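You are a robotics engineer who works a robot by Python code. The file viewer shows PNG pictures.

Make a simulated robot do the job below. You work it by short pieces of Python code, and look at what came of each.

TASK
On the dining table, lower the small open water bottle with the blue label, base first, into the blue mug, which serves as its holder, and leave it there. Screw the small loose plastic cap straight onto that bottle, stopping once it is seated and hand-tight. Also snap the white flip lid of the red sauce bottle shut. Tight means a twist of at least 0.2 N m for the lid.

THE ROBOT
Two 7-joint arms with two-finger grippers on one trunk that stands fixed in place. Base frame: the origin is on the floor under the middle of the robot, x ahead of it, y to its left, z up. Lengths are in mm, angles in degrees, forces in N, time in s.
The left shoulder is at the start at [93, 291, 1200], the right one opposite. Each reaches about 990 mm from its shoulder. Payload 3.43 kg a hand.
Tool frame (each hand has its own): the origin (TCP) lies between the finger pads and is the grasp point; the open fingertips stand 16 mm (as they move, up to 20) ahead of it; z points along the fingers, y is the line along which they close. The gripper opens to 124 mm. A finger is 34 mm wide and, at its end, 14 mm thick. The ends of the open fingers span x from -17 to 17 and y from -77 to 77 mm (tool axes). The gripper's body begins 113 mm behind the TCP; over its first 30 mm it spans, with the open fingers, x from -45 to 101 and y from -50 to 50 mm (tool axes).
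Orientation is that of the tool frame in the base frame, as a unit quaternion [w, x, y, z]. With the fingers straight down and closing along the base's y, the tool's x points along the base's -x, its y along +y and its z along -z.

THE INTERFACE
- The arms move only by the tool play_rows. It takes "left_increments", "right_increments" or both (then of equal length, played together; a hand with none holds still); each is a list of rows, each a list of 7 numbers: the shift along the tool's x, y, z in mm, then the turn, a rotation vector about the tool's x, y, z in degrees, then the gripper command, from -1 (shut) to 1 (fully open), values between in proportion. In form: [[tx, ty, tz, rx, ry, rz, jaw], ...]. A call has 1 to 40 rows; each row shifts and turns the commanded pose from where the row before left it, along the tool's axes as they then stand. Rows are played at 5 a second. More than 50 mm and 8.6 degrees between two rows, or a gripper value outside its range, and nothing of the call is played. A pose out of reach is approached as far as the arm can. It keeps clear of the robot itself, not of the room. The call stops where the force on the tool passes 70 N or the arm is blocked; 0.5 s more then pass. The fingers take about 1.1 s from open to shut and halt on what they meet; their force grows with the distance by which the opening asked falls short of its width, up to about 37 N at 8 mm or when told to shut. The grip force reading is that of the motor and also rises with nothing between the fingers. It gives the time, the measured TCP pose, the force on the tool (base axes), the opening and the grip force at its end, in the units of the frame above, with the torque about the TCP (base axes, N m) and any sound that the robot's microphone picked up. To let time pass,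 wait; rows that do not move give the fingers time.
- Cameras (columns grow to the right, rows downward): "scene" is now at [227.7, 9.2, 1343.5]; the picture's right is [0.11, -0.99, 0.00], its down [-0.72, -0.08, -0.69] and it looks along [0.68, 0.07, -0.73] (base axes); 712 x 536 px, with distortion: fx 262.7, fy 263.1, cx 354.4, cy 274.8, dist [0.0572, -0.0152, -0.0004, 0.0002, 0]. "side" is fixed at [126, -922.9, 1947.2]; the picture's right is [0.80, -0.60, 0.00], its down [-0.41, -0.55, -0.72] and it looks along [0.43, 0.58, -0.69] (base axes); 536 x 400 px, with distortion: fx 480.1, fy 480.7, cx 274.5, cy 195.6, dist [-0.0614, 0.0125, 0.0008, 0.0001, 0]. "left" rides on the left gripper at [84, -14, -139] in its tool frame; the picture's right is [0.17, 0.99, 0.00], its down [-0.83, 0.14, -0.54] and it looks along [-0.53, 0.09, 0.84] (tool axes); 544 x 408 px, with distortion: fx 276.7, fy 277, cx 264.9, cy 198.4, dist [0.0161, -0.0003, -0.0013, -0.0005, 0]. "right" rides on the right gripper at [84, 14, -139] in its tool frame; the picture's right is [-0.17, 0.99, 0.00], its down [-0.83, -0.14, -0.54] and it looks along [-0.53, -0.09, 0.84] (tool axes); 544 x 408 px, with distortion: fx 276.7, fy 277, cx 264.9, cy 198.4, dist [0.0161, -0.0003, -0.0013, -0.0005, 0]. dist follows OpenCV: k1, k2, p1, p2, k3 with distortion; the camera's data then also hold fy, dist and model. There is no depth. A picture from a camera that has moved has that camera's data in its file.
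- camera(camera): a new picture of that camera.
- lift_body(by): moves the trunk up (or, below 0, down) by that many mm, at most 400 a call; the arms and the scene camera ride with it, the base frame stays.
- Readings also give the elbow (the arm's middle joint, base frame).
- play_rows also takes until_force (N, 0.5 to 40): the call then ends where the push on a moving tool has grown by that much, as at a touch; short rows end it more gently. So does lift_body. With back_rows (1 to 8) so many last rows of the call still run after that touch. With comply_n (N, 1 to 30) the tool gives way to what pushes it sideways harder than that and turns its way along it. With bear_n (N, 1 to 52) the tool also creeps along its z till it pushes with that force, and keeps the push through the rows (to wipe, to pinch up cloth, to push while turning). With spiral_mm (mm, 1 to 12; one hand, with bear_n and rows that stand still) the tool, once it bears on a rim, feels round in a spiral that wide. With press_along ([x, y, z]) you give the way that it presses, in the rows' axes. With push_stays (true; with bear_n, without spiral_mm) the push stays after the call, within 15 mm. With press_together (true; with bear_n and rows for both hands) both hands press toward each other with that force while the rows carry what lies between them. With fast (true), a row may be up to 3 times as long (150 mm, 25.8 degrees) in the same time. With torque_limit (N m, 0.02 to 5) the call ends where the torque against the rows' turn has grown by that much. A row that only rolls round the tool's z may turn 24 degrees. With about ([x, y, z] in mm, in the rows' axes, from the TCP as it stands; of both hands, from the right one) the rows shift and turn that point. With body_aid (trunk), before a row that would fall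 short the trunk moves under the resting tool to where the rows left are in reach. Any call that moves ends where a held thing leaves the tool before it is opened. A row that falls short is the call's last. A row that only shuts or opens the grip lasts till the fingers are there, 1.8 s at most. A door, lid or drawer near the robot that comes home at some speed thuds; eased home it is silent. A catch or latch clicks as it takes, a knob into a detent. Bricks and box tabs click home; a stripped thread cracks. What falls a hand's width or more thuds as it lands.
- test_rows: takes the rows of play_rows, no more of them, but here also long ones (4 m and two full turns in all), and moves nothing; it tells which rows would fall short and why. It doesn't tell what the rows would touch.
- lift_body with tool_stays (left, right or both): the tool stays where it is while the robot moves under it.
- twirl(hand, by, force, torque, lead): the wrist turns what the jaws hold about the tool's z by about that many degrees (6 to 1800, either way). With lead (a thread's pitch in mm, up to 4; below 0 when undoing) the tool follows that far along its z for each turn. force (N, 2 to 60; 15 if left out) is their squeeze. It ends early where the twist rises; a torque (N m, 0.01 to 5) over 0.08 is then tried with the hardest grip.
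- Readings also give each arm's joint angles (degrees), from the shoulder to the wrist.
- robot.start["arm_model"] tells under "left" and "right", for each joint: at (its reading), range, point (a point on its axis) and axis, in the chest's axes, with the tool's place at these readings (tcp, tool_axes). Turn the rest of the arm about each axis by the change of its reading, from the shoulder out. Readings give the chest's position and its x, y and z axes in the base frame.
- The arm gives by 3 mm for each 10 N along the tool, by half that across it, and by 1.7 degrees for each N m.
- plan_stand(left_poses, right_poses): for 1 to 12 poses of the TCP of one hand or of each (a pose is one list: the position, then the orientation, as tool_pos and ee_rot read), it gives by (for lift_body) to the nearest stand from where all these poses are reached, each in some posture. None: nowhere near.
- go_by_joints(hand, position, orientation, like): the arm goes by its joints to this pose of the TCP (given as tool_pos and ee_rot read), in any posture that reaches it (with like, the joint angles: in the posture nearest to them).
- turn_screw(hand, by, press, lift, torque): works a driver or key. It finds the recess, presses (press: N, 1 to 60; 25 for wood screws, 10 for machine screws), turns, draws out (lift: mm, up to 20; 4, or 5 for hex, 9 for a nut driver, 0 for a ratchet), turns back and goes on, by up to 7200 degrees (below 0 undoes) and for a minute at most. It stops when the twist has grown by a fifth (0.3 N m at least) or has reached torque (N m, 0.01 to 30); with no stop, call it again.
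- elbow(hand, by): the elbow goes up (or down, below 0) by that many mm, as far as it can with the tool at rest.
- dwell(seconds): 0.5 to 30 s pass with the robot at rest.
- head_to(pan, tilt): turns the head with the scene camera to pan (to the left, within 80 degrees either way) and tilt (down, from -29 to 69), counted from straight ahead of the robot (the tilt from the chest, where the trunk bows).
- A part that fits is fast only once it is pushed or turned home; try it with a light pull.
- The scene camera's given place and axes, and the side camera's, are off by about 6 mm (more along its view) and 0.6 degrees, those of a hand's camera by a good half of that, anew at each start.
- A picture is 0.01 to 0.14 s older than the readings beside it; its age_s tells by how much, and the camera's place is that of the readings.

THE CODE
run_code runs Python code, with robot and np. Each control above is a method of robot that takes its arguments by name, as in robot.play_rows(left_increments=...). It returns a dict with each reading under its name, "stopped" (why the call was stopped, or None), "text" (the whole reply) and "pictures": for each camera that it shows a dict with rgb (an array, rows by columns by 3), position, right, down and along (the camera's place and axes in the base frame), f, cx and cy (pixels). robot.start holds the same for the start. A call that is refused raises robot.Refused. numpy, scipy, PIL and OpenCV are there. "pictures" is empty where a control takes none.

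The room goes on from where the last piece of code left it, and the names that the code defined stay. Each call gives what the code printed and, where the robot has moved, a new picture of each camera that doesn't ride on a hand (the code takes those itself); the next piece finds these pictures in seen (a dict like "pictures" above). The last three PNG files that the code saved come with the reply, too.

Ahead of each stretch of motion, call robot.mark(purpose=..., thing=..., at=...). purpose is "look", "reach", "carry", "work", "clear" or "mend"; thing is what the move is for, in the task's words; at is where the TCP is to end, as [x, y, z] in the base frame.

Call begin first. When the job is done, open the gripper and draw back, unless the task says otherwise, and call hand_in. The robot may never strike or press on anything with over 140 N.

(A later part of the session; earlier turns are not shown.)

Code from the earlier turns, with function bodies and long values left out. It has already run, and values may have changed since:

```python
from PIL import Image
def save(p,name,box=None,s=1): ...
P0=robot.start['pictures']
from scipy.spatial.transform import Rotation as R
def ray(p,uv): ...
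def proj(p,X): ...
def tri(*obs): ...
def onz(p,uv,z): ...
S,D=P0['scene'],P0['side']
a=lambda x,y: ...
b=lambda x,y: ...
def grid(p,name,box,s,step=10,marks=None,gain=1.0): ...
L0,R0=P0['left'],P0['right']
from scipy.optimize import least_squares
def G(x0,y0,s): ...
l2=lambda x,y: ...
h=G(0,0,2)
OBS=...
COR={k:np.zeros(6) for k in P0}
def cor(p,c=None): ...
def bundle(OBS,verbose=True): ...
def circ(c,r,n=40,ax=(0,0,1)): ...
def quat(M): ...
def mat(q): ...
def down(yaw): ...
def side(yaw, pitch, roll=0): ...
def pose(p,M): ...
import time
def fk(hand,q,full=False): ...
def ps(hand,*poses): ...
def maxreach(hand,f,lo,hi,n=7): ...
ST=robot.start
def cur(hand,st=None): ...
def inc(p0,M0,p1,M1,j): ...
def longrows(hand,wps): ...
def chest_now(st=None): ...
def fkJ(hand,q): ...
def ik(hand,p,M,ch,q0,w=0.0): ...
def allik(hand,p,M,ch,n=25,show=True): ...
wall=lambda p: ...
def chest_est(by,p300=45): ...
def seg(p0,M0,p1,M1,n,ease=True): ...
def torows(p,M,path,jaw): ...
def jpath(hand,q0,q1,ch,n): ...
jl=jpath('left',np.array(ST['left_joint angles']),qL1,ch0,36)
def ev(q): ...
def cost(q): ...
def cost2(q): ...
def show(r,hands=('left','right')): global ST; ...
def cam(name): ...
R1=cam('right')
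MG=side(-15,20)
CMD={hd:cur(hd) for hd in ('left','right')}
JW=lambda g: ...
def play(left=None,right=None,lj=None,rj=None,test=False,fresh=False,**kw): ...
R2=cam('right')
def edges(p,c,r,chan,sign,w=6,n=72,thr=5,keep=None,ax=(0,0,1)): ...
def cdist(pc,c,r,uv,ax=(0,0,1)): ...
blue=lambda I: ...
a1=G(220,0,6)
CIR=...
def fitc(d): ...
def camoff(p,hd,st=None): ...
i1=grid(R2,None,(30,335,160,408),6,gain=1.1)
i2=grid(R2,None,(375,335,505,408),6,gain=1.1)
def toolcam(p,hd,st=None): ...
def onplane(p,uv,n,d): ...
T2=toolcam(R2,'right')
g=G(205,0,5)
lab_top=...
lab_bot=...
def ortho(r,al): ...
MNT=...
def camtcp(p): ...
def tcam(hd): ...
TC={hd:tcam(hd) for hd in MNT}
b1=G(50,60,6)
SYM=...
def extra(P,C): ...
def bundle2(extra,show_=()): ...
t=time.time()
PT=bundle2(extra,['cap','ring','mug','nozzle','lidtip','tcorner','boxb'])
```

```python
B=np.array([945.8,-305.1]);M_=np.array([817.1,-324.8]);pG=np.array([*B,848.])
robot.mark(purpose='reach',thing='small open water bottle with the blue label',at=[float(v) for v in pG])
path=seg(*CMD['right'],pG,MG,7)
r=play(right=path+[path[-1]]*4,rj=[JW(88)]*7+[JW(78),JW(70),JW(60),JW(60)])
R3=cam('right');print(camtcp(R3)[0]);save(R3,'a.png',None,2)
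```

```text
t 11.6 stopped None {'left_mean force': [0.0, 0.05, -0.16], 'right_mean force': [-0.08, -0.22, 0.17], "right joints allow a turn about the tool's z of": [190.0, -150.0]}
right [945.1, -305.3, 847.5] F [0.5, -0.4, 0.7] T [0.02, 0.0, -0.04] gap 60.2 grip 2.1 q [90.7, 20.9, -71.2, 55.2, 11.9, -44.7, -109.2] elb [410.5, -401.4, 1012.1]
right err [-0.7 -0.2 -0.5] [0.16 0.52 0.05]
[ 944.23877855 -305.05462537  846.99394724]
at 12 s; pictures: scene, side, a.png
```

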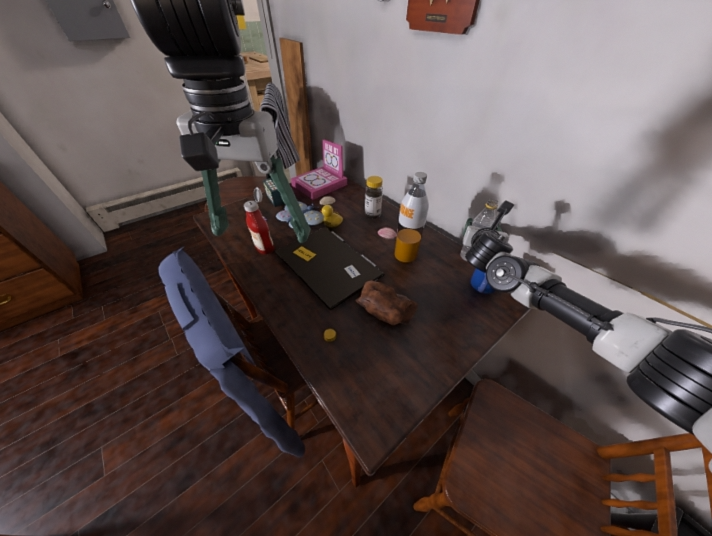

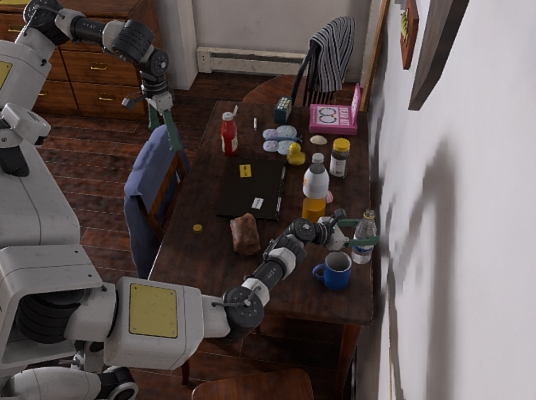

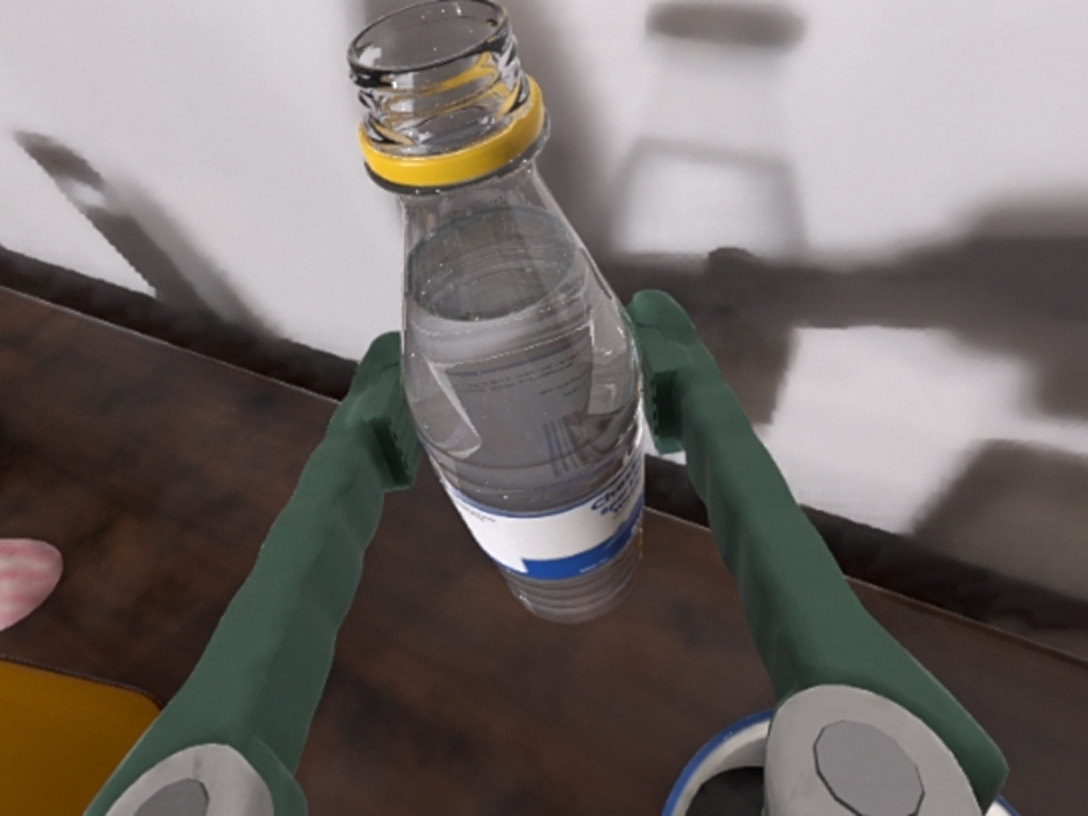

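```python
JB=JW(54)
r=play(right=[CMD['right']]*2,rj=JB)
R4=cam('right');F0=np.array(r['right_force'])
if 14<r['right_grasp_force']:
    from scipy.interpolate import BSpline
    def bez(P,n):
        from math import comb
        P=np.array(P,float);t=np.arange(1,n+1)/n;t=0.3*t+0.7*(3*t**2-2*t**3);k=len(P)-1
        return [sum(comb(k,i)*s**i*(1-s)**(k-i)*P[i] for i in range(k+1)) for s in t],t
    def bpath(P,M0,M1,n):
        ps_,t=bez(P,n);rv=R.from_matrix(M0.T@M1).as_rotvec()
        return [(p,M0@R.from_rotvec(rv*s).as_matrix()) for p,s in zip(ps_,t)]
    MM=side(-5,20)
    path=bpath([pG,[B[0]-3,B[1]+3,950],[B[0]-5,B[1]+3,990],[M_[0]+30,M_[1],990],[*M_,968]],MG,MM,20)
    print([(round(np.linalg.norm(p[:2]-M_)),round(p[2]-126-821)) for p,_ in path])
    robot.mark(purpose='carry',thing='small open water bottle into the blue mug',at=[*map(float,M_),854.])
    r=play(right=path,rj=JB)
    R5=cam('right');print(camtcp(R5)[0])
    x=CIR['mugrim']['x']
    grid(R5,'a.png',(120,0,420,408),3,marks=proj(cor(R5),circ(x[:3],x[3])),gain=1.2,step=20)
```

```text
t 12.6 stopped None {'left_mean force': [-0.34, -0.13, -0.2], 'right_mean force': [0.13, -0.7, 0.3], "right joints allow a turn about the tool's z of": [190.0, -150.0]}
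right [945.3, -305.3, 847.4] F [0.3, -0.6, 0.2] T [-0.01, 0.02, 0.04] gap 60.0 grip 21.2 q [90.7, 20.9, -71.2, 55.1, 11.9, -44.6, -109.2] elb [410.5, -401.4, 1012.1]
right err [-0.5 -0.2 -0.6] [0.16 0.52 0.05]
[(130, -91), (130, -80), (129, -66), (128, -51), (126, -36), (124, -21), (119, -7), (113, 5), (105, 15), (95, 23), (83, 28), (70, 32), (57, 34), (44, 34), (32, 32), (21, 30), (13, 28), (7, 25), (3, 23), (0, 21)]
t 16.9 stopped None {"right joints allow a turn about the tool's z of": [190.0, -140.0]}
right [816.7, -324.4, 967.7] F [1.1, -0.5, -4.6] T [-0.01, 0.0, 0.01] gap 60.0 grip 21.2 q [82.9, 45.2, -56.4, 102.0, -5.5, -57.9, -106.8] elb [324.2, -544.7, 1023.1]
right err [-0.4  0.4 -0.3] [ 0.1   0.23 -0.12]
[ 817.43112515 -323.45265755  965.64101144]
at 17 s; pictures: scene, side, a.png
```

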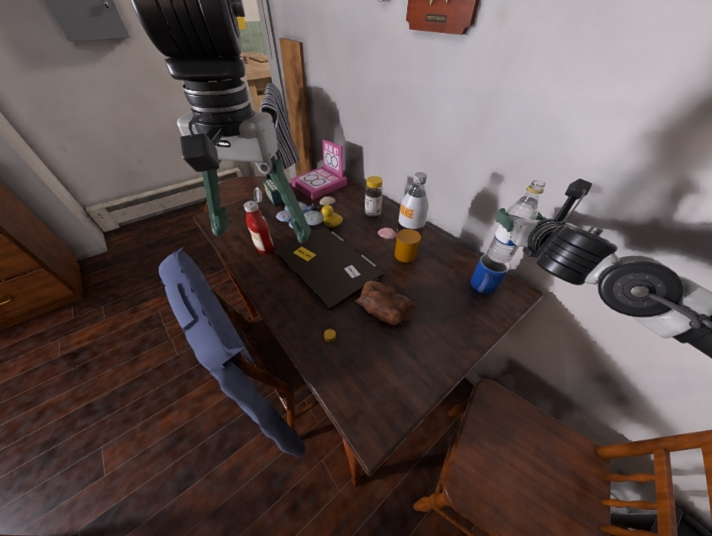

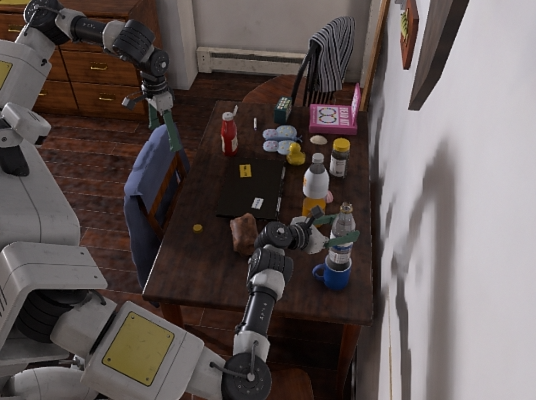

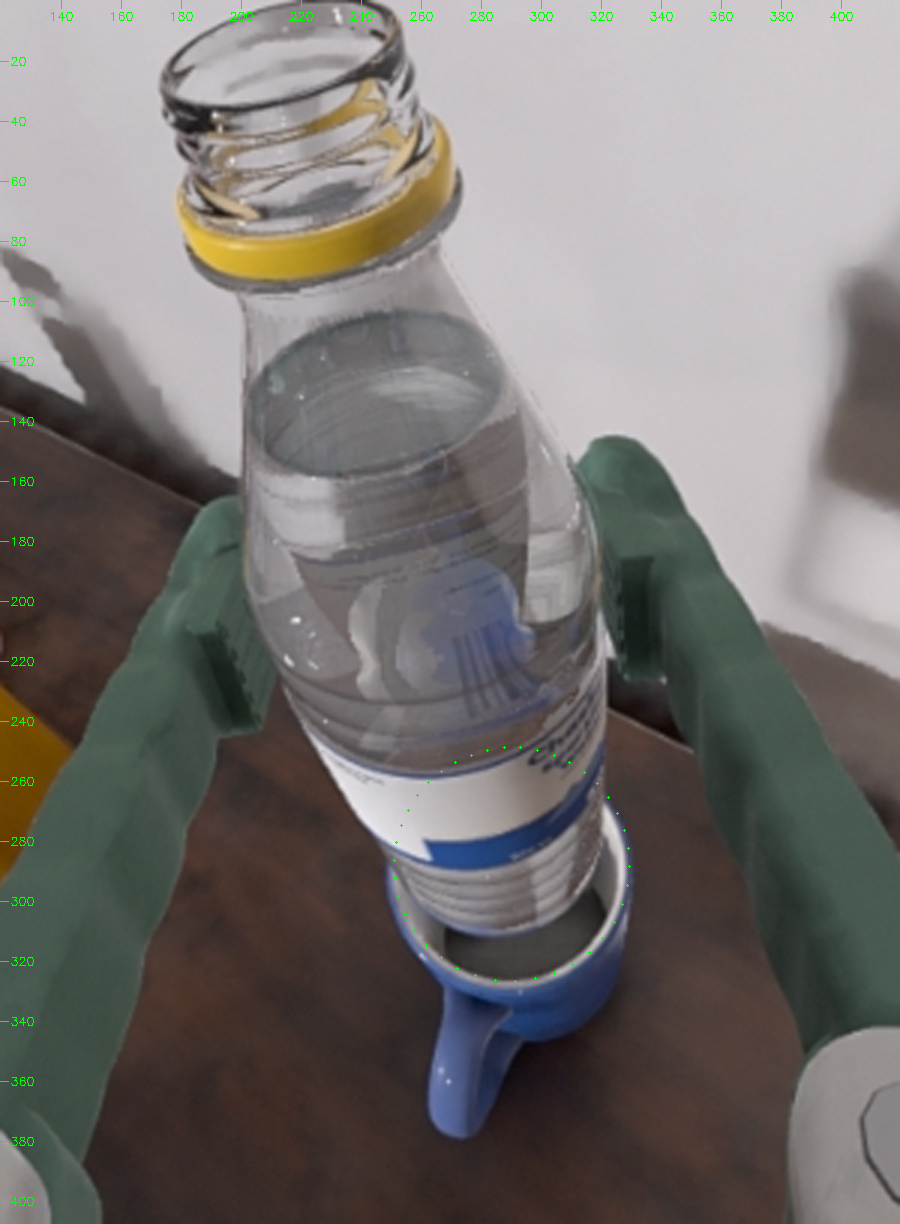

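```python
for k in seen: seen[k]['cam']=k
p3,M3=camtcp(R3);p5,M5=camtcp(R5)
tr=lambda X:(np.array(X)-p3)@M3@M5.T+p5
print('base',tr([*B,723]),'ring',tr([*B,928]))
bp=np.vstack([circ([*B,730],31.5),circ([*B,787],32),circ([*B,835.3],32),circ([*B,928],15.8)])
i1=grid(R3,None,(160,0,350,350),3,marks=proj(cor(R3),bp),gain=1.3,step=20)
i2=grid(R5,None,(160,0,350,350),3,marks=proj(cor(R5),tr(bp)),gain=1.3,step=20)
Image.fromarray(np.hstack([i1,i2])).save('a.png')
x=CIR['mugrim']['x'];pts=np.vstack([tr(bp),circ(x[:3],x[3])])
i1=grid(seen['scene'],None,(460,170,560,300),7,marks=proj(cor(seen['scene']),pts),gain=1.3)
i2=grid(seen['side'],None,(300,180,380,310),7,marks=proj(cor(seen['side']),pts),gain=1.3)
Image.fromarray(np.hstack([i1,i2])).save('b.png')
i1=grid(R3,None,(230,240,340,340),6,marks=proj(cor(R3),bp),gain=1.8,step=20)
i2=grid(R5,None,(230,240,340,340),6,marks=proj(cor(R5),pts),gain=1.5,step=20)
Image.fromarray(np.hstack([i1,i2])).save('c.png')
```

```text
base [ 819.14648947 -323.0525243   841.64973819] ring [ 818.86648103 -323.34680857 1046.64933573]
at 17 s; pictures: a.png, b.png, c.png
```

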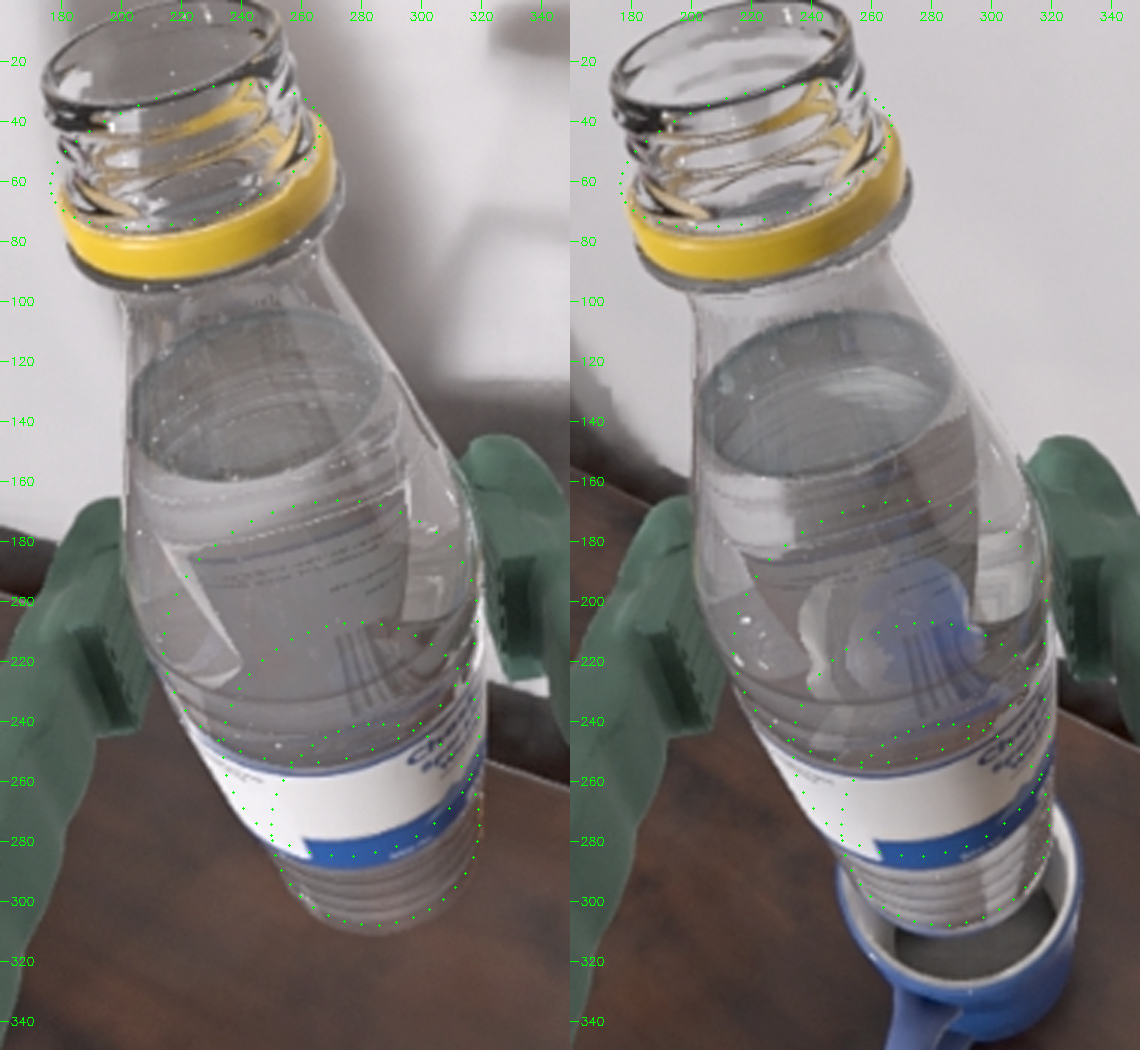

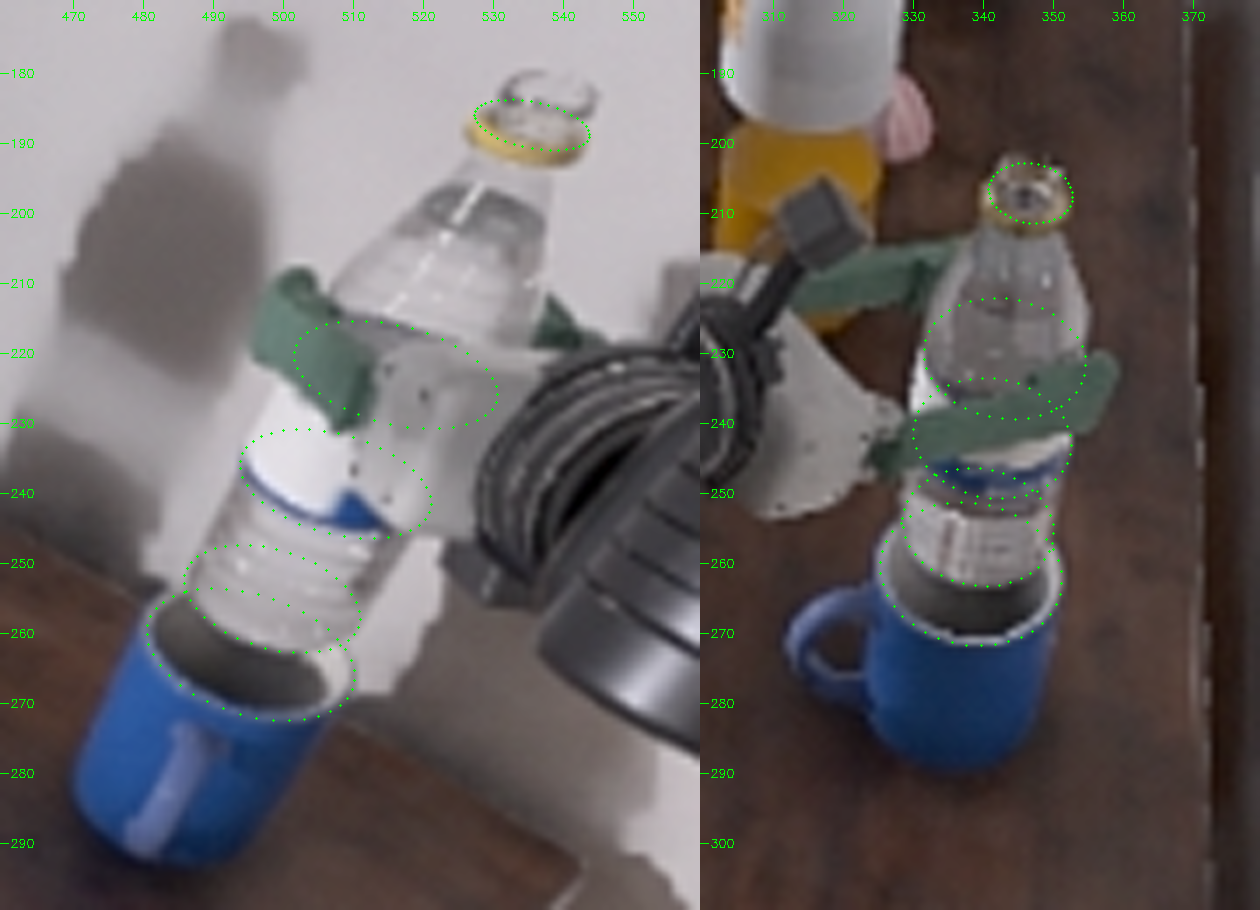

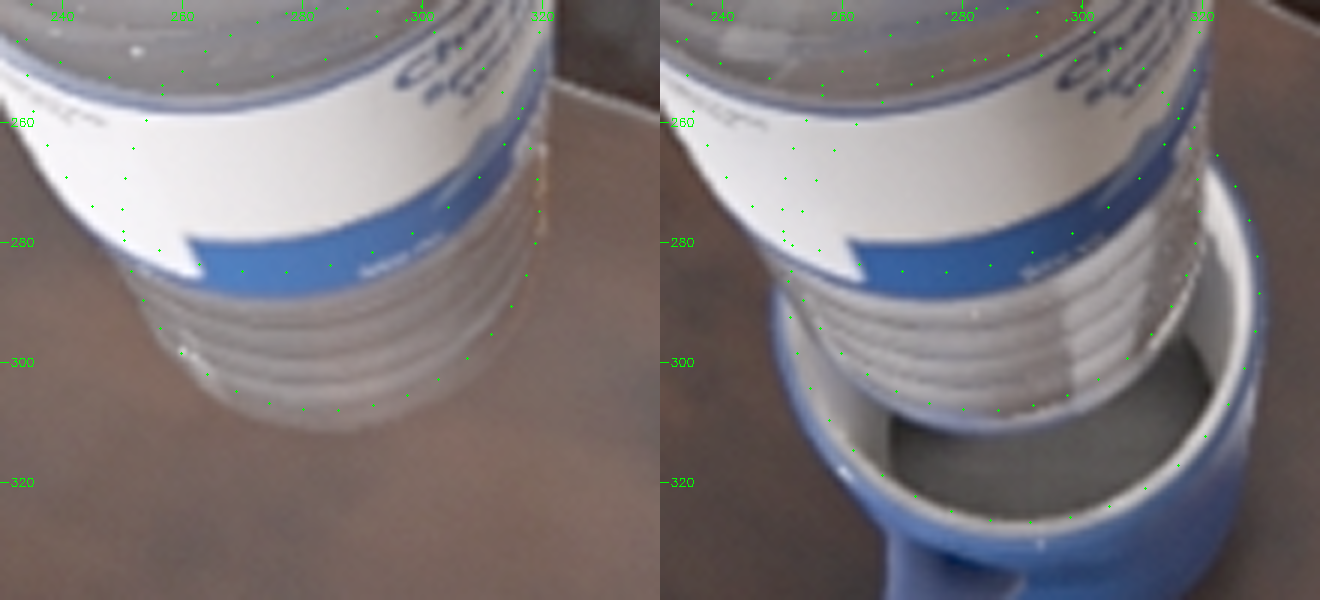

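```python
tgt=np.array([817.3,-325.8])
path=[(np.array([*tgt,z]),MM) for z in np.linspace(963,848,24)]
r=play(right=path,rj=JB,until_force=4)
R6=cam('right');print(camtcp(R6)[0])
x=CIR['mugrim']['x']
grid(R6,'a.png',(120,0,420,408),3,marks=proj(cor(R6),circ(x[:3],x[3])),gain=1.2,step=20);
```

```text
t 22.3 stopped stopped in row 24 (right hand): the force on the tool changed by as much as was asked; the commanded pose now lies on the row's line, as far along as the tool got {"right joints allow a turn about the tool's z of": [220.0, -120.0], 'stopped in row 24 (right hand)': "the force on the tool changed by as much as was asked; the commanded pose now lies on the row's line, as far along as the tool got"}
right [815.2, -325.6, 854.3] F [0.7, 1.4, -4.0] T [0.01, -0.02, 0.02] gap 60.0 grip 21.1 q [78.6, 42.5, -68.6, 92.2, 15.9, -48.6, -115.2] elb [315.1, -528.5, 995.4]
right err [-2.1  0.2  6.3] [ 0.1   0.23 -0.12]
[ 817.44911831 -325.69688885  853.13433039]
at 22 s; pictures: scene, side, a.png
```

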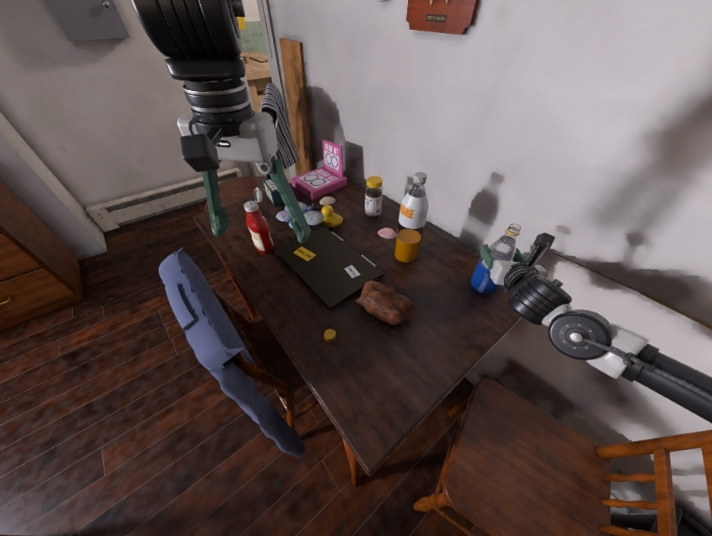

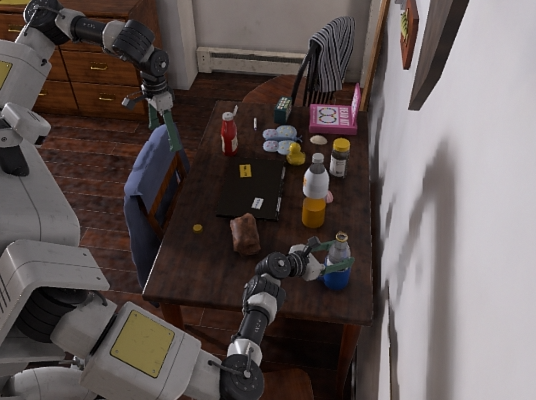

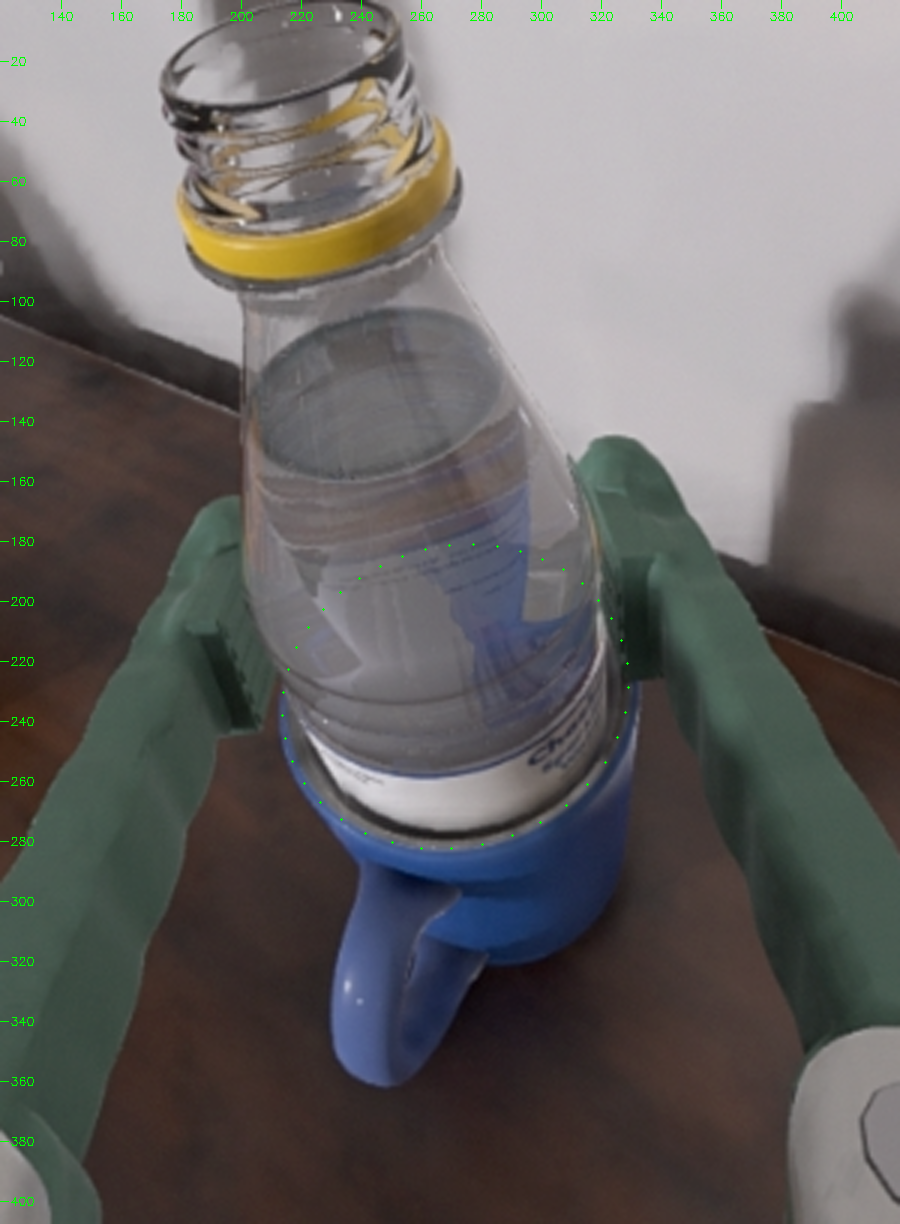

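```python
CMD['right']=(np.array([817.3,-325.8,854.3]),MM)
BM=np.array([817,-325.5])
def reach200(yaw,pit,z):
    lo,hi=-32,32
    for i in range(5):
        s=(lo+hi)/2
        r=robot.plan_stand(left_poses=[pose([BM[0]+s*.6,BM[1]-s*.8,z],side(yaw,pit))],right_poses=[pose([*BM,960],side(-35,62))])['by']
        if r is None: hi=s
        else: lo=s;
    return lo
for yaw in (-40,-47,-54,-61):
    print(yaw,[(pit,reach200(yaw,pit,856)) for pit in (0,6,12,18)])
```

```text
-40 [(0, -32), (6, -24.0), (12, -20.0), (18, -20.0)]
-47 [(0, -32), (6, -26.0), (12, -22.0), (18, -22.0)]
-54 [(0, -32), (6, -32), (12, -30.0), (18, -28.0)]
-61 [(0, -32), (6, -32), (12, -32), (18, -32)]
at 22 s; pictures: scene, side
```

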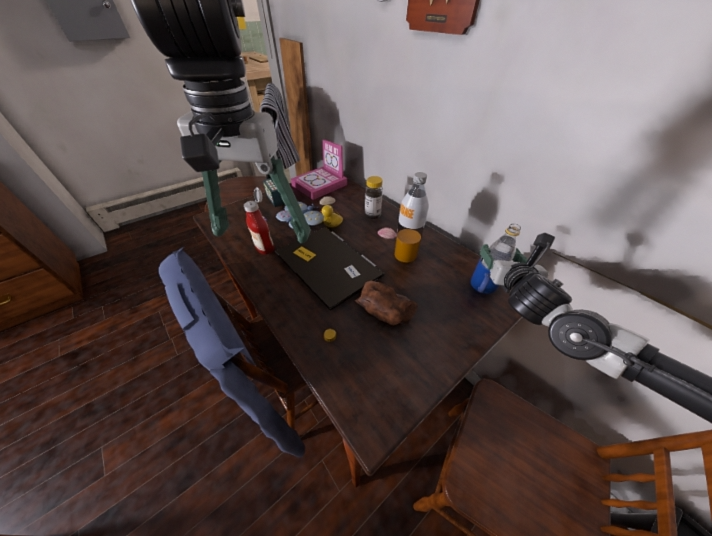

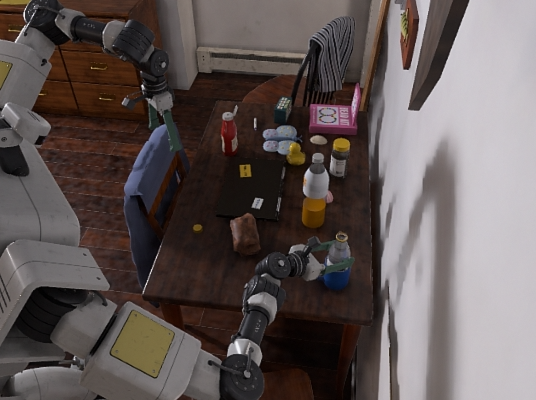

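```python
def pl(s,yaw,pit,z=856): return pose([BM[0]+s*.6,BM[1]-s*.8,z],side(yaw,pit))
def prr(s,yaw,pit,z=955): return pose([BM[0]+s*.6,BM[1]-s*.8,z],side(yaw,pit))
for yaw,pit in [(-40,6),(-47,6),(-47,12),(-54,6)]:
    print('L',yaw,pit,[(s,robot.plan_stand(left_poses=[pl(s,yaw,pit)])['by']) for s in (-30,-20,-10,-5,0,5,10,20)])
far=pose([1075,300,990],side(0,0));print('far',robot.plan_stand(left_poses=[far])['by'])
for x in (1085,1095,1105): print(x,robot.plan_stand(left_poses=[pose([x,300,900],side(0,3))])['by'])
for yaw in (45,0,-20,-35):
    print('R',yaw,[(pit,robot.plan_stand(left_poses=[pl(-5,-47,6)],right_poses=[prr(0,yaw,pit)])['by']) for pit in (45,55,62,70)])
```

```text
L -40 6 [(-30, -300.0), (-20, -300.0), (-10, -300.0), (-5, -200.0), (0, -200.0), (5, None), (10, None), (20, None)]
L -47 6 [(-30, -300.0), (-20, -300.0), (-10, -300.0), (-5, -300.0), (0, -200.0), (5, -200.0), (10, -200.0), (20, None)]
L -47 12 [(-30, -300.0), (-20, -300.0), (-10, -200.0), (-5, -200.0), (0, -200.0), (5, -200.0), (10, None), (20, None)]
L -54 6 [(-30, -300.0), (-20, -300.0), (-10, -300.0), (-5, -300.0), (0, -300.0), (5, -300.0), (10, -300.0), (20, None)]
far -300.0
1085 -300.0
1095 -300.0
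1105 -300.0
R 45 [(45, -300.0), (55, -300.0), (62, -200.0), (70, -200.0)]
R 0 [(45, -300.0), (55, -300.0), (62, -200.0), (70, -200.0)]
R -20 [(45, -200.0), (55, -200.0), (62, -200.0), (70, -200.0)]
R -35 [(45, -200.0), (55, -200.0), (62, -200.0), (70, -200.0)]
at 22 s; pictures: scene, side
```

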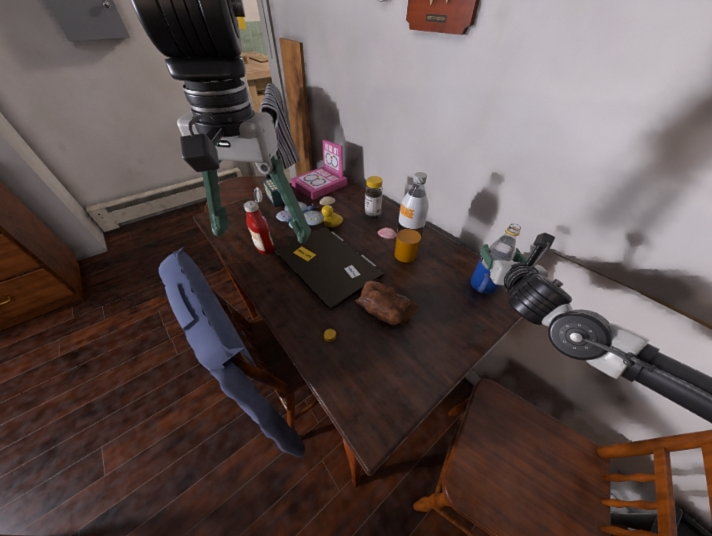

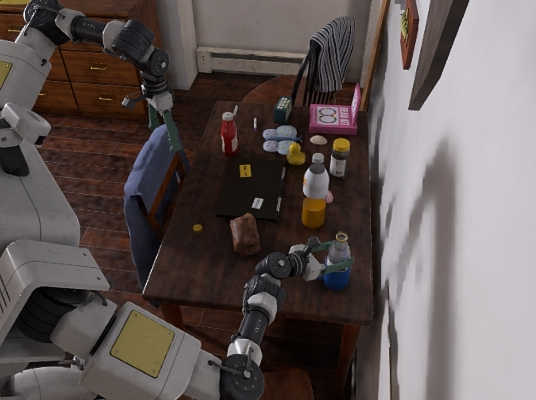

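```python
for pit in (50,56,62,68,74):
    print(pit,[(yaw,robot.plan_stand(left_poses=[pl(0,-47,6)],right_poses=[prr(0,yaw,pit,962)])['by']) for yaw in (80,65,45,20,0,-20,-35,-50)])
for pit in (56,62,68,74):
    print(pit,robot.test_rows(left_increments=longrows('left',[(p,M) for p,M,_ in jl[8::9]]),right_increments=longrows('right',[([730,-318,890],MM),([640,-150,920],side(20,45)),([570,100,830],side(45,pit)),([580,110,746],side(45,pit))]))['text'])
```

```text
50 [(80, -200.0), (65, -200.0), (45, -200.0), (20, -200.0), (0, -200.0), (-20, -200.0), (-35, None), (-50, None)]
56 [(80, -200.0), (65, -200.0), (45, -200.0), (20, -200.0), (0, -200.0), (-20, -200.0), (-35, None), (-50, None)]
62 [(80, -200.0), (65, -200.0), (45, -200.0), (20, -200.0), (0, -200.0), (-20, -200.0), (-35, None), (-50, None)]
68 [(80, -200.0), (65, -200.0), (45, -200.0), (20, -200.0), (0, -200.0), (-20, -200.0), (-35, None), (-50, -200.0)]
74 [(80, -200.0), (65, -200.0), (45, -200.0), (20, -200.0), (0, -200.0), (-20, -200.0), (-35, -200.0), (-50, None)]
56 every row is in reach
62 every row is in reach
68 every row is in reach
74 every row is in reach
at 22 s; pictures: scene, side
```

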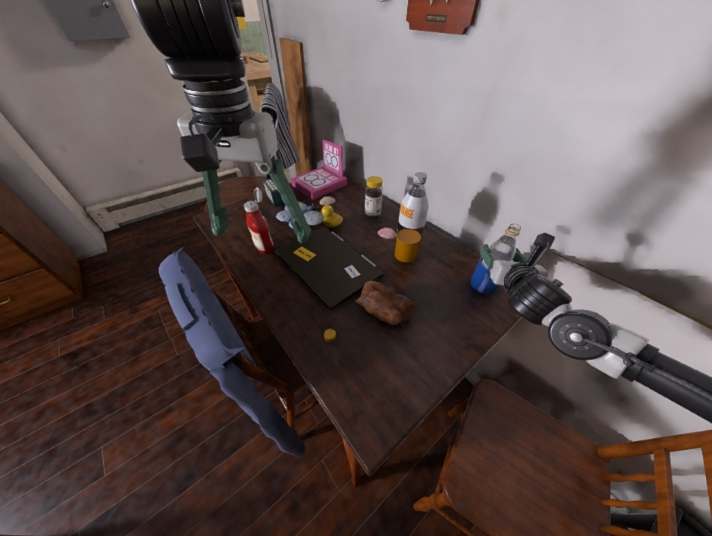

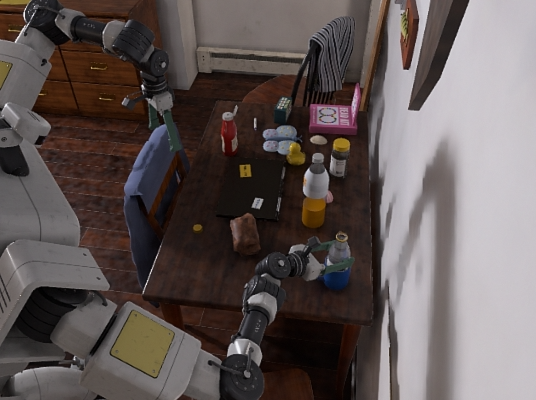

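```python
PIT=70;MC=side(45,PIT);capP=PT['cap'].copy()
pAb=np.array([capP[0]-14,capP[1]-14,815.])
ch0=chest_now()
pL1=np.array([770,120,1180.]);ML1=side(-35,12)
qL1,e,pts=ik('left',pL1,ML1,ch0,np.array([135,35,-98,100,-15,-25,-80.]));print(qL1.round(),e,pts[3].round())
c,C=ch0;qL0=np.array(ST['left_joint angles']);N=31
tt=np.arange(1,N+1)/N;tt=.8*tt+.2*(3*tt**2-2*tt**3)
lp=[]
for s_ in tt:
    p,M,_,_=fkJ('left',qL0+(qL1-qL0)*s_);lp.append((C@p+c,R.from_matrix(C@M).as_matrix()))
lp[-1]=(pL1,ML1)
p0=CMD['right'][0]-[0,0,.8]
rel=[(p0,MM)]*3+seg(p0,MM,p0-MM[:,2]*75,MM,5)
pb=rel[-1][0]
rp=bpath([pb,pb-MM[:,2]*70,[620,-120,930],[pAb[0]-15,pAb[1]-25,900],pAb],MM,MC,N)
lr=torows(*CMD['left'],lp,1);print(np.linalg.norm(np.array(lr)[:,3:6],axis=1).max())
txt=play(left=[CMD['left']]*8+lp,right=rel+rp,lj=1,rj=0,test=True);print(txt)
if txt=='every row is in reach' and np.linalg.norm(np.array(lr)[:,3:6],axis=1).max()<8.55:
    robot.mark(purpose='clear',thing='small open water bottle in the blue mug',at=[float(v) for v in pb])
    r=play(right=rel,rj=[JW(62),JW(75),JW(88)]+[JW(88)]*5)
    R7=cam('right')
    if not r['stopped']:
        robot.mark(purpose='reach',thing='small loose plastic cap',at=[float(capP[0]),float(capP[1]),746.])
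        r=play(left=lp,right=rp,lj=np.linspace(1,JW(96),N),rj=np.linspace(JW(88),JW(56),N))
        R8=cam('right');L1=cam('left');print(camtcp(R8)[0])
        save(R7,'a.png',None,2);save(L1,'b.png',None,2)
        grid(R8,'c.png',(150,100,400,320),4,marks=proj(cor(R8),np.vstack([circ(capP,15.5),circ([*capP[:2],723],15.5)])),gain=1.3)
```

```text
[ 137.   47. -100.  109.  -15.  -24.  -74.] 6.226884551155832e-13 [ 374.  549. 1263.]
8.59789130678756
every row is in reach
at 22 s; pictures: scene, side
```

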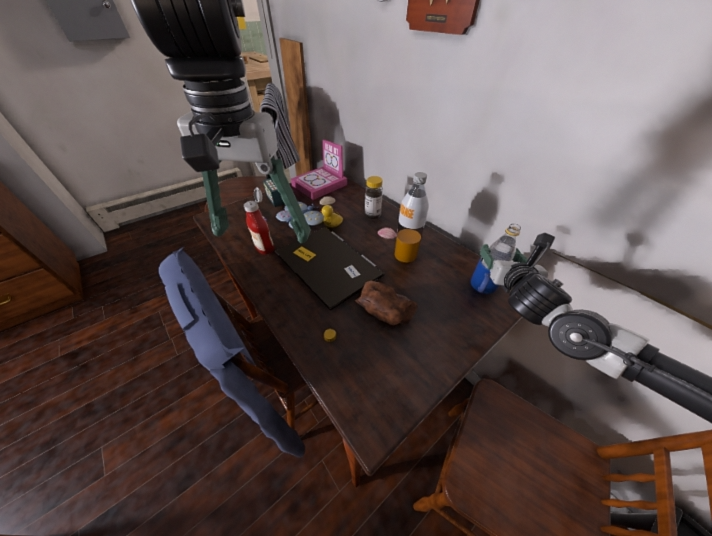

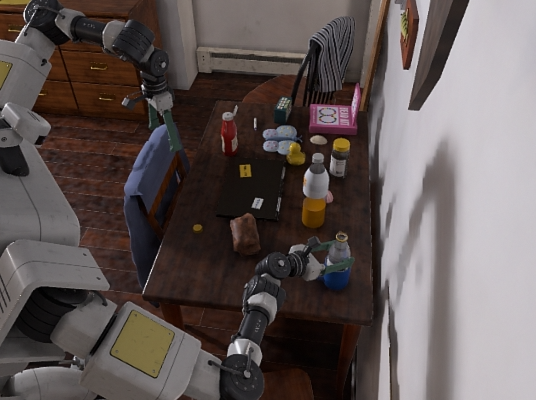

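```python
N=32
tt=np.arange(1,N+1)/N;tt=.8*tt+.2*(3*tt**2-2*tt**3)
lp=[]
for s_ in tt:
    p,M,_,_=fkJ('left',qL0+(qL1-qL0)*s_);lp.append((C@p+c,R.from_matrix(C@M).as_matrix()))
lp[-1]=(pL1,ML1)
rp=bpath([pb,pb-MM[:,2]*70,[620,-120,930],[pAb[0]-15,pAb[1]-25,900],pAb],MM,MC,N)
txt=play(left=[CMD['left']]*8+lp,right=rel+rp,lj=1,rj=0,test=True);print(txt)
if txt=='every row is in reach':
    robot.mark(purpose='clear',thing='small open water bottle in the blue mug',at=[float(v) for v in pb])
    r=play(right=rel,rj=[JW(62),JW(75),JW(88)]+[JW(88)]*5)
    R7=cam('right')
    if not r['stopped']:
        robot.mark(purpose='reach',thing='small loose plastic cap',at=[float(capP[0]),float(capP[1]),746.])
        r=play(left=lp,right=rp,lj=np.linspace(1,JW(96),N),rj=np.linspace(JW(88),JW(56),N))
        R8=cam('right');L1=cam('left');print(camtcp(R8)[0])
        save(R7,'a.png',None,2);save(L1,'b.png',None,2)
        grid(R8,'c.png',(150,100,400,320),4,marks=proj(cor(R8),np.vstack([circ(capP,15.5),circ([*capP[:2],723],15.5)])),gain=1.3)
```

```text
every row is in reach
t 24.5 stopped None {"right joints allow a turn about the tool's z of": [240.0, -110.0]}
right [744.8, -318.8, 880.2] F [0.0, -0.9, 0.4] T [-0.02, -0.02, 0.0] gap 88.5 grip 0.0 q [75.8, 49.0, -71.3, 108.0, 25.3, -56.9, -121.0] elb [287.8, -559.7, 1005.7]
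right err [-2.3  0.9  1. ] [ 0.19  0.22 -0.06]
t 31.5 stopped None {"left joints allow a turn about the tool's z of": [110.0, -260.0], "right joints allow a turn about the tool's z of": [230.0, -60.0]}
left [770.5, 121.0, 1180.1] F [-1.0, -0.8, 0.3] T [0.0, -0.02, 0.0] gap 96.4 grip 0.0 q [149.0, 43.7, -117.3, 108.8, -6.0, -22.4, -68.4] elb [369.7, 534.9, 1318.0]
right [567.6, 98.8, 816.4] F [0.0, -0.1, 0.1] T [0.0, -0.01, 0.0] gap 55.2 grip 0.1 q [121.8, -1.7, -102.1, 87.8, -63.5, -14.8, -47.3] elb [474.3, -248.7, 1184.9]
left err [0.5 1.  0.1] [0.2  0.19 0.08]
right err [-0.5  0.3  1.4] [-0.05  0.03 -0.1 ]
[568.89826233 100.11863073 816.20059812]
at 32 s; pictures: scene, side, a.png, b.png, c.png
```

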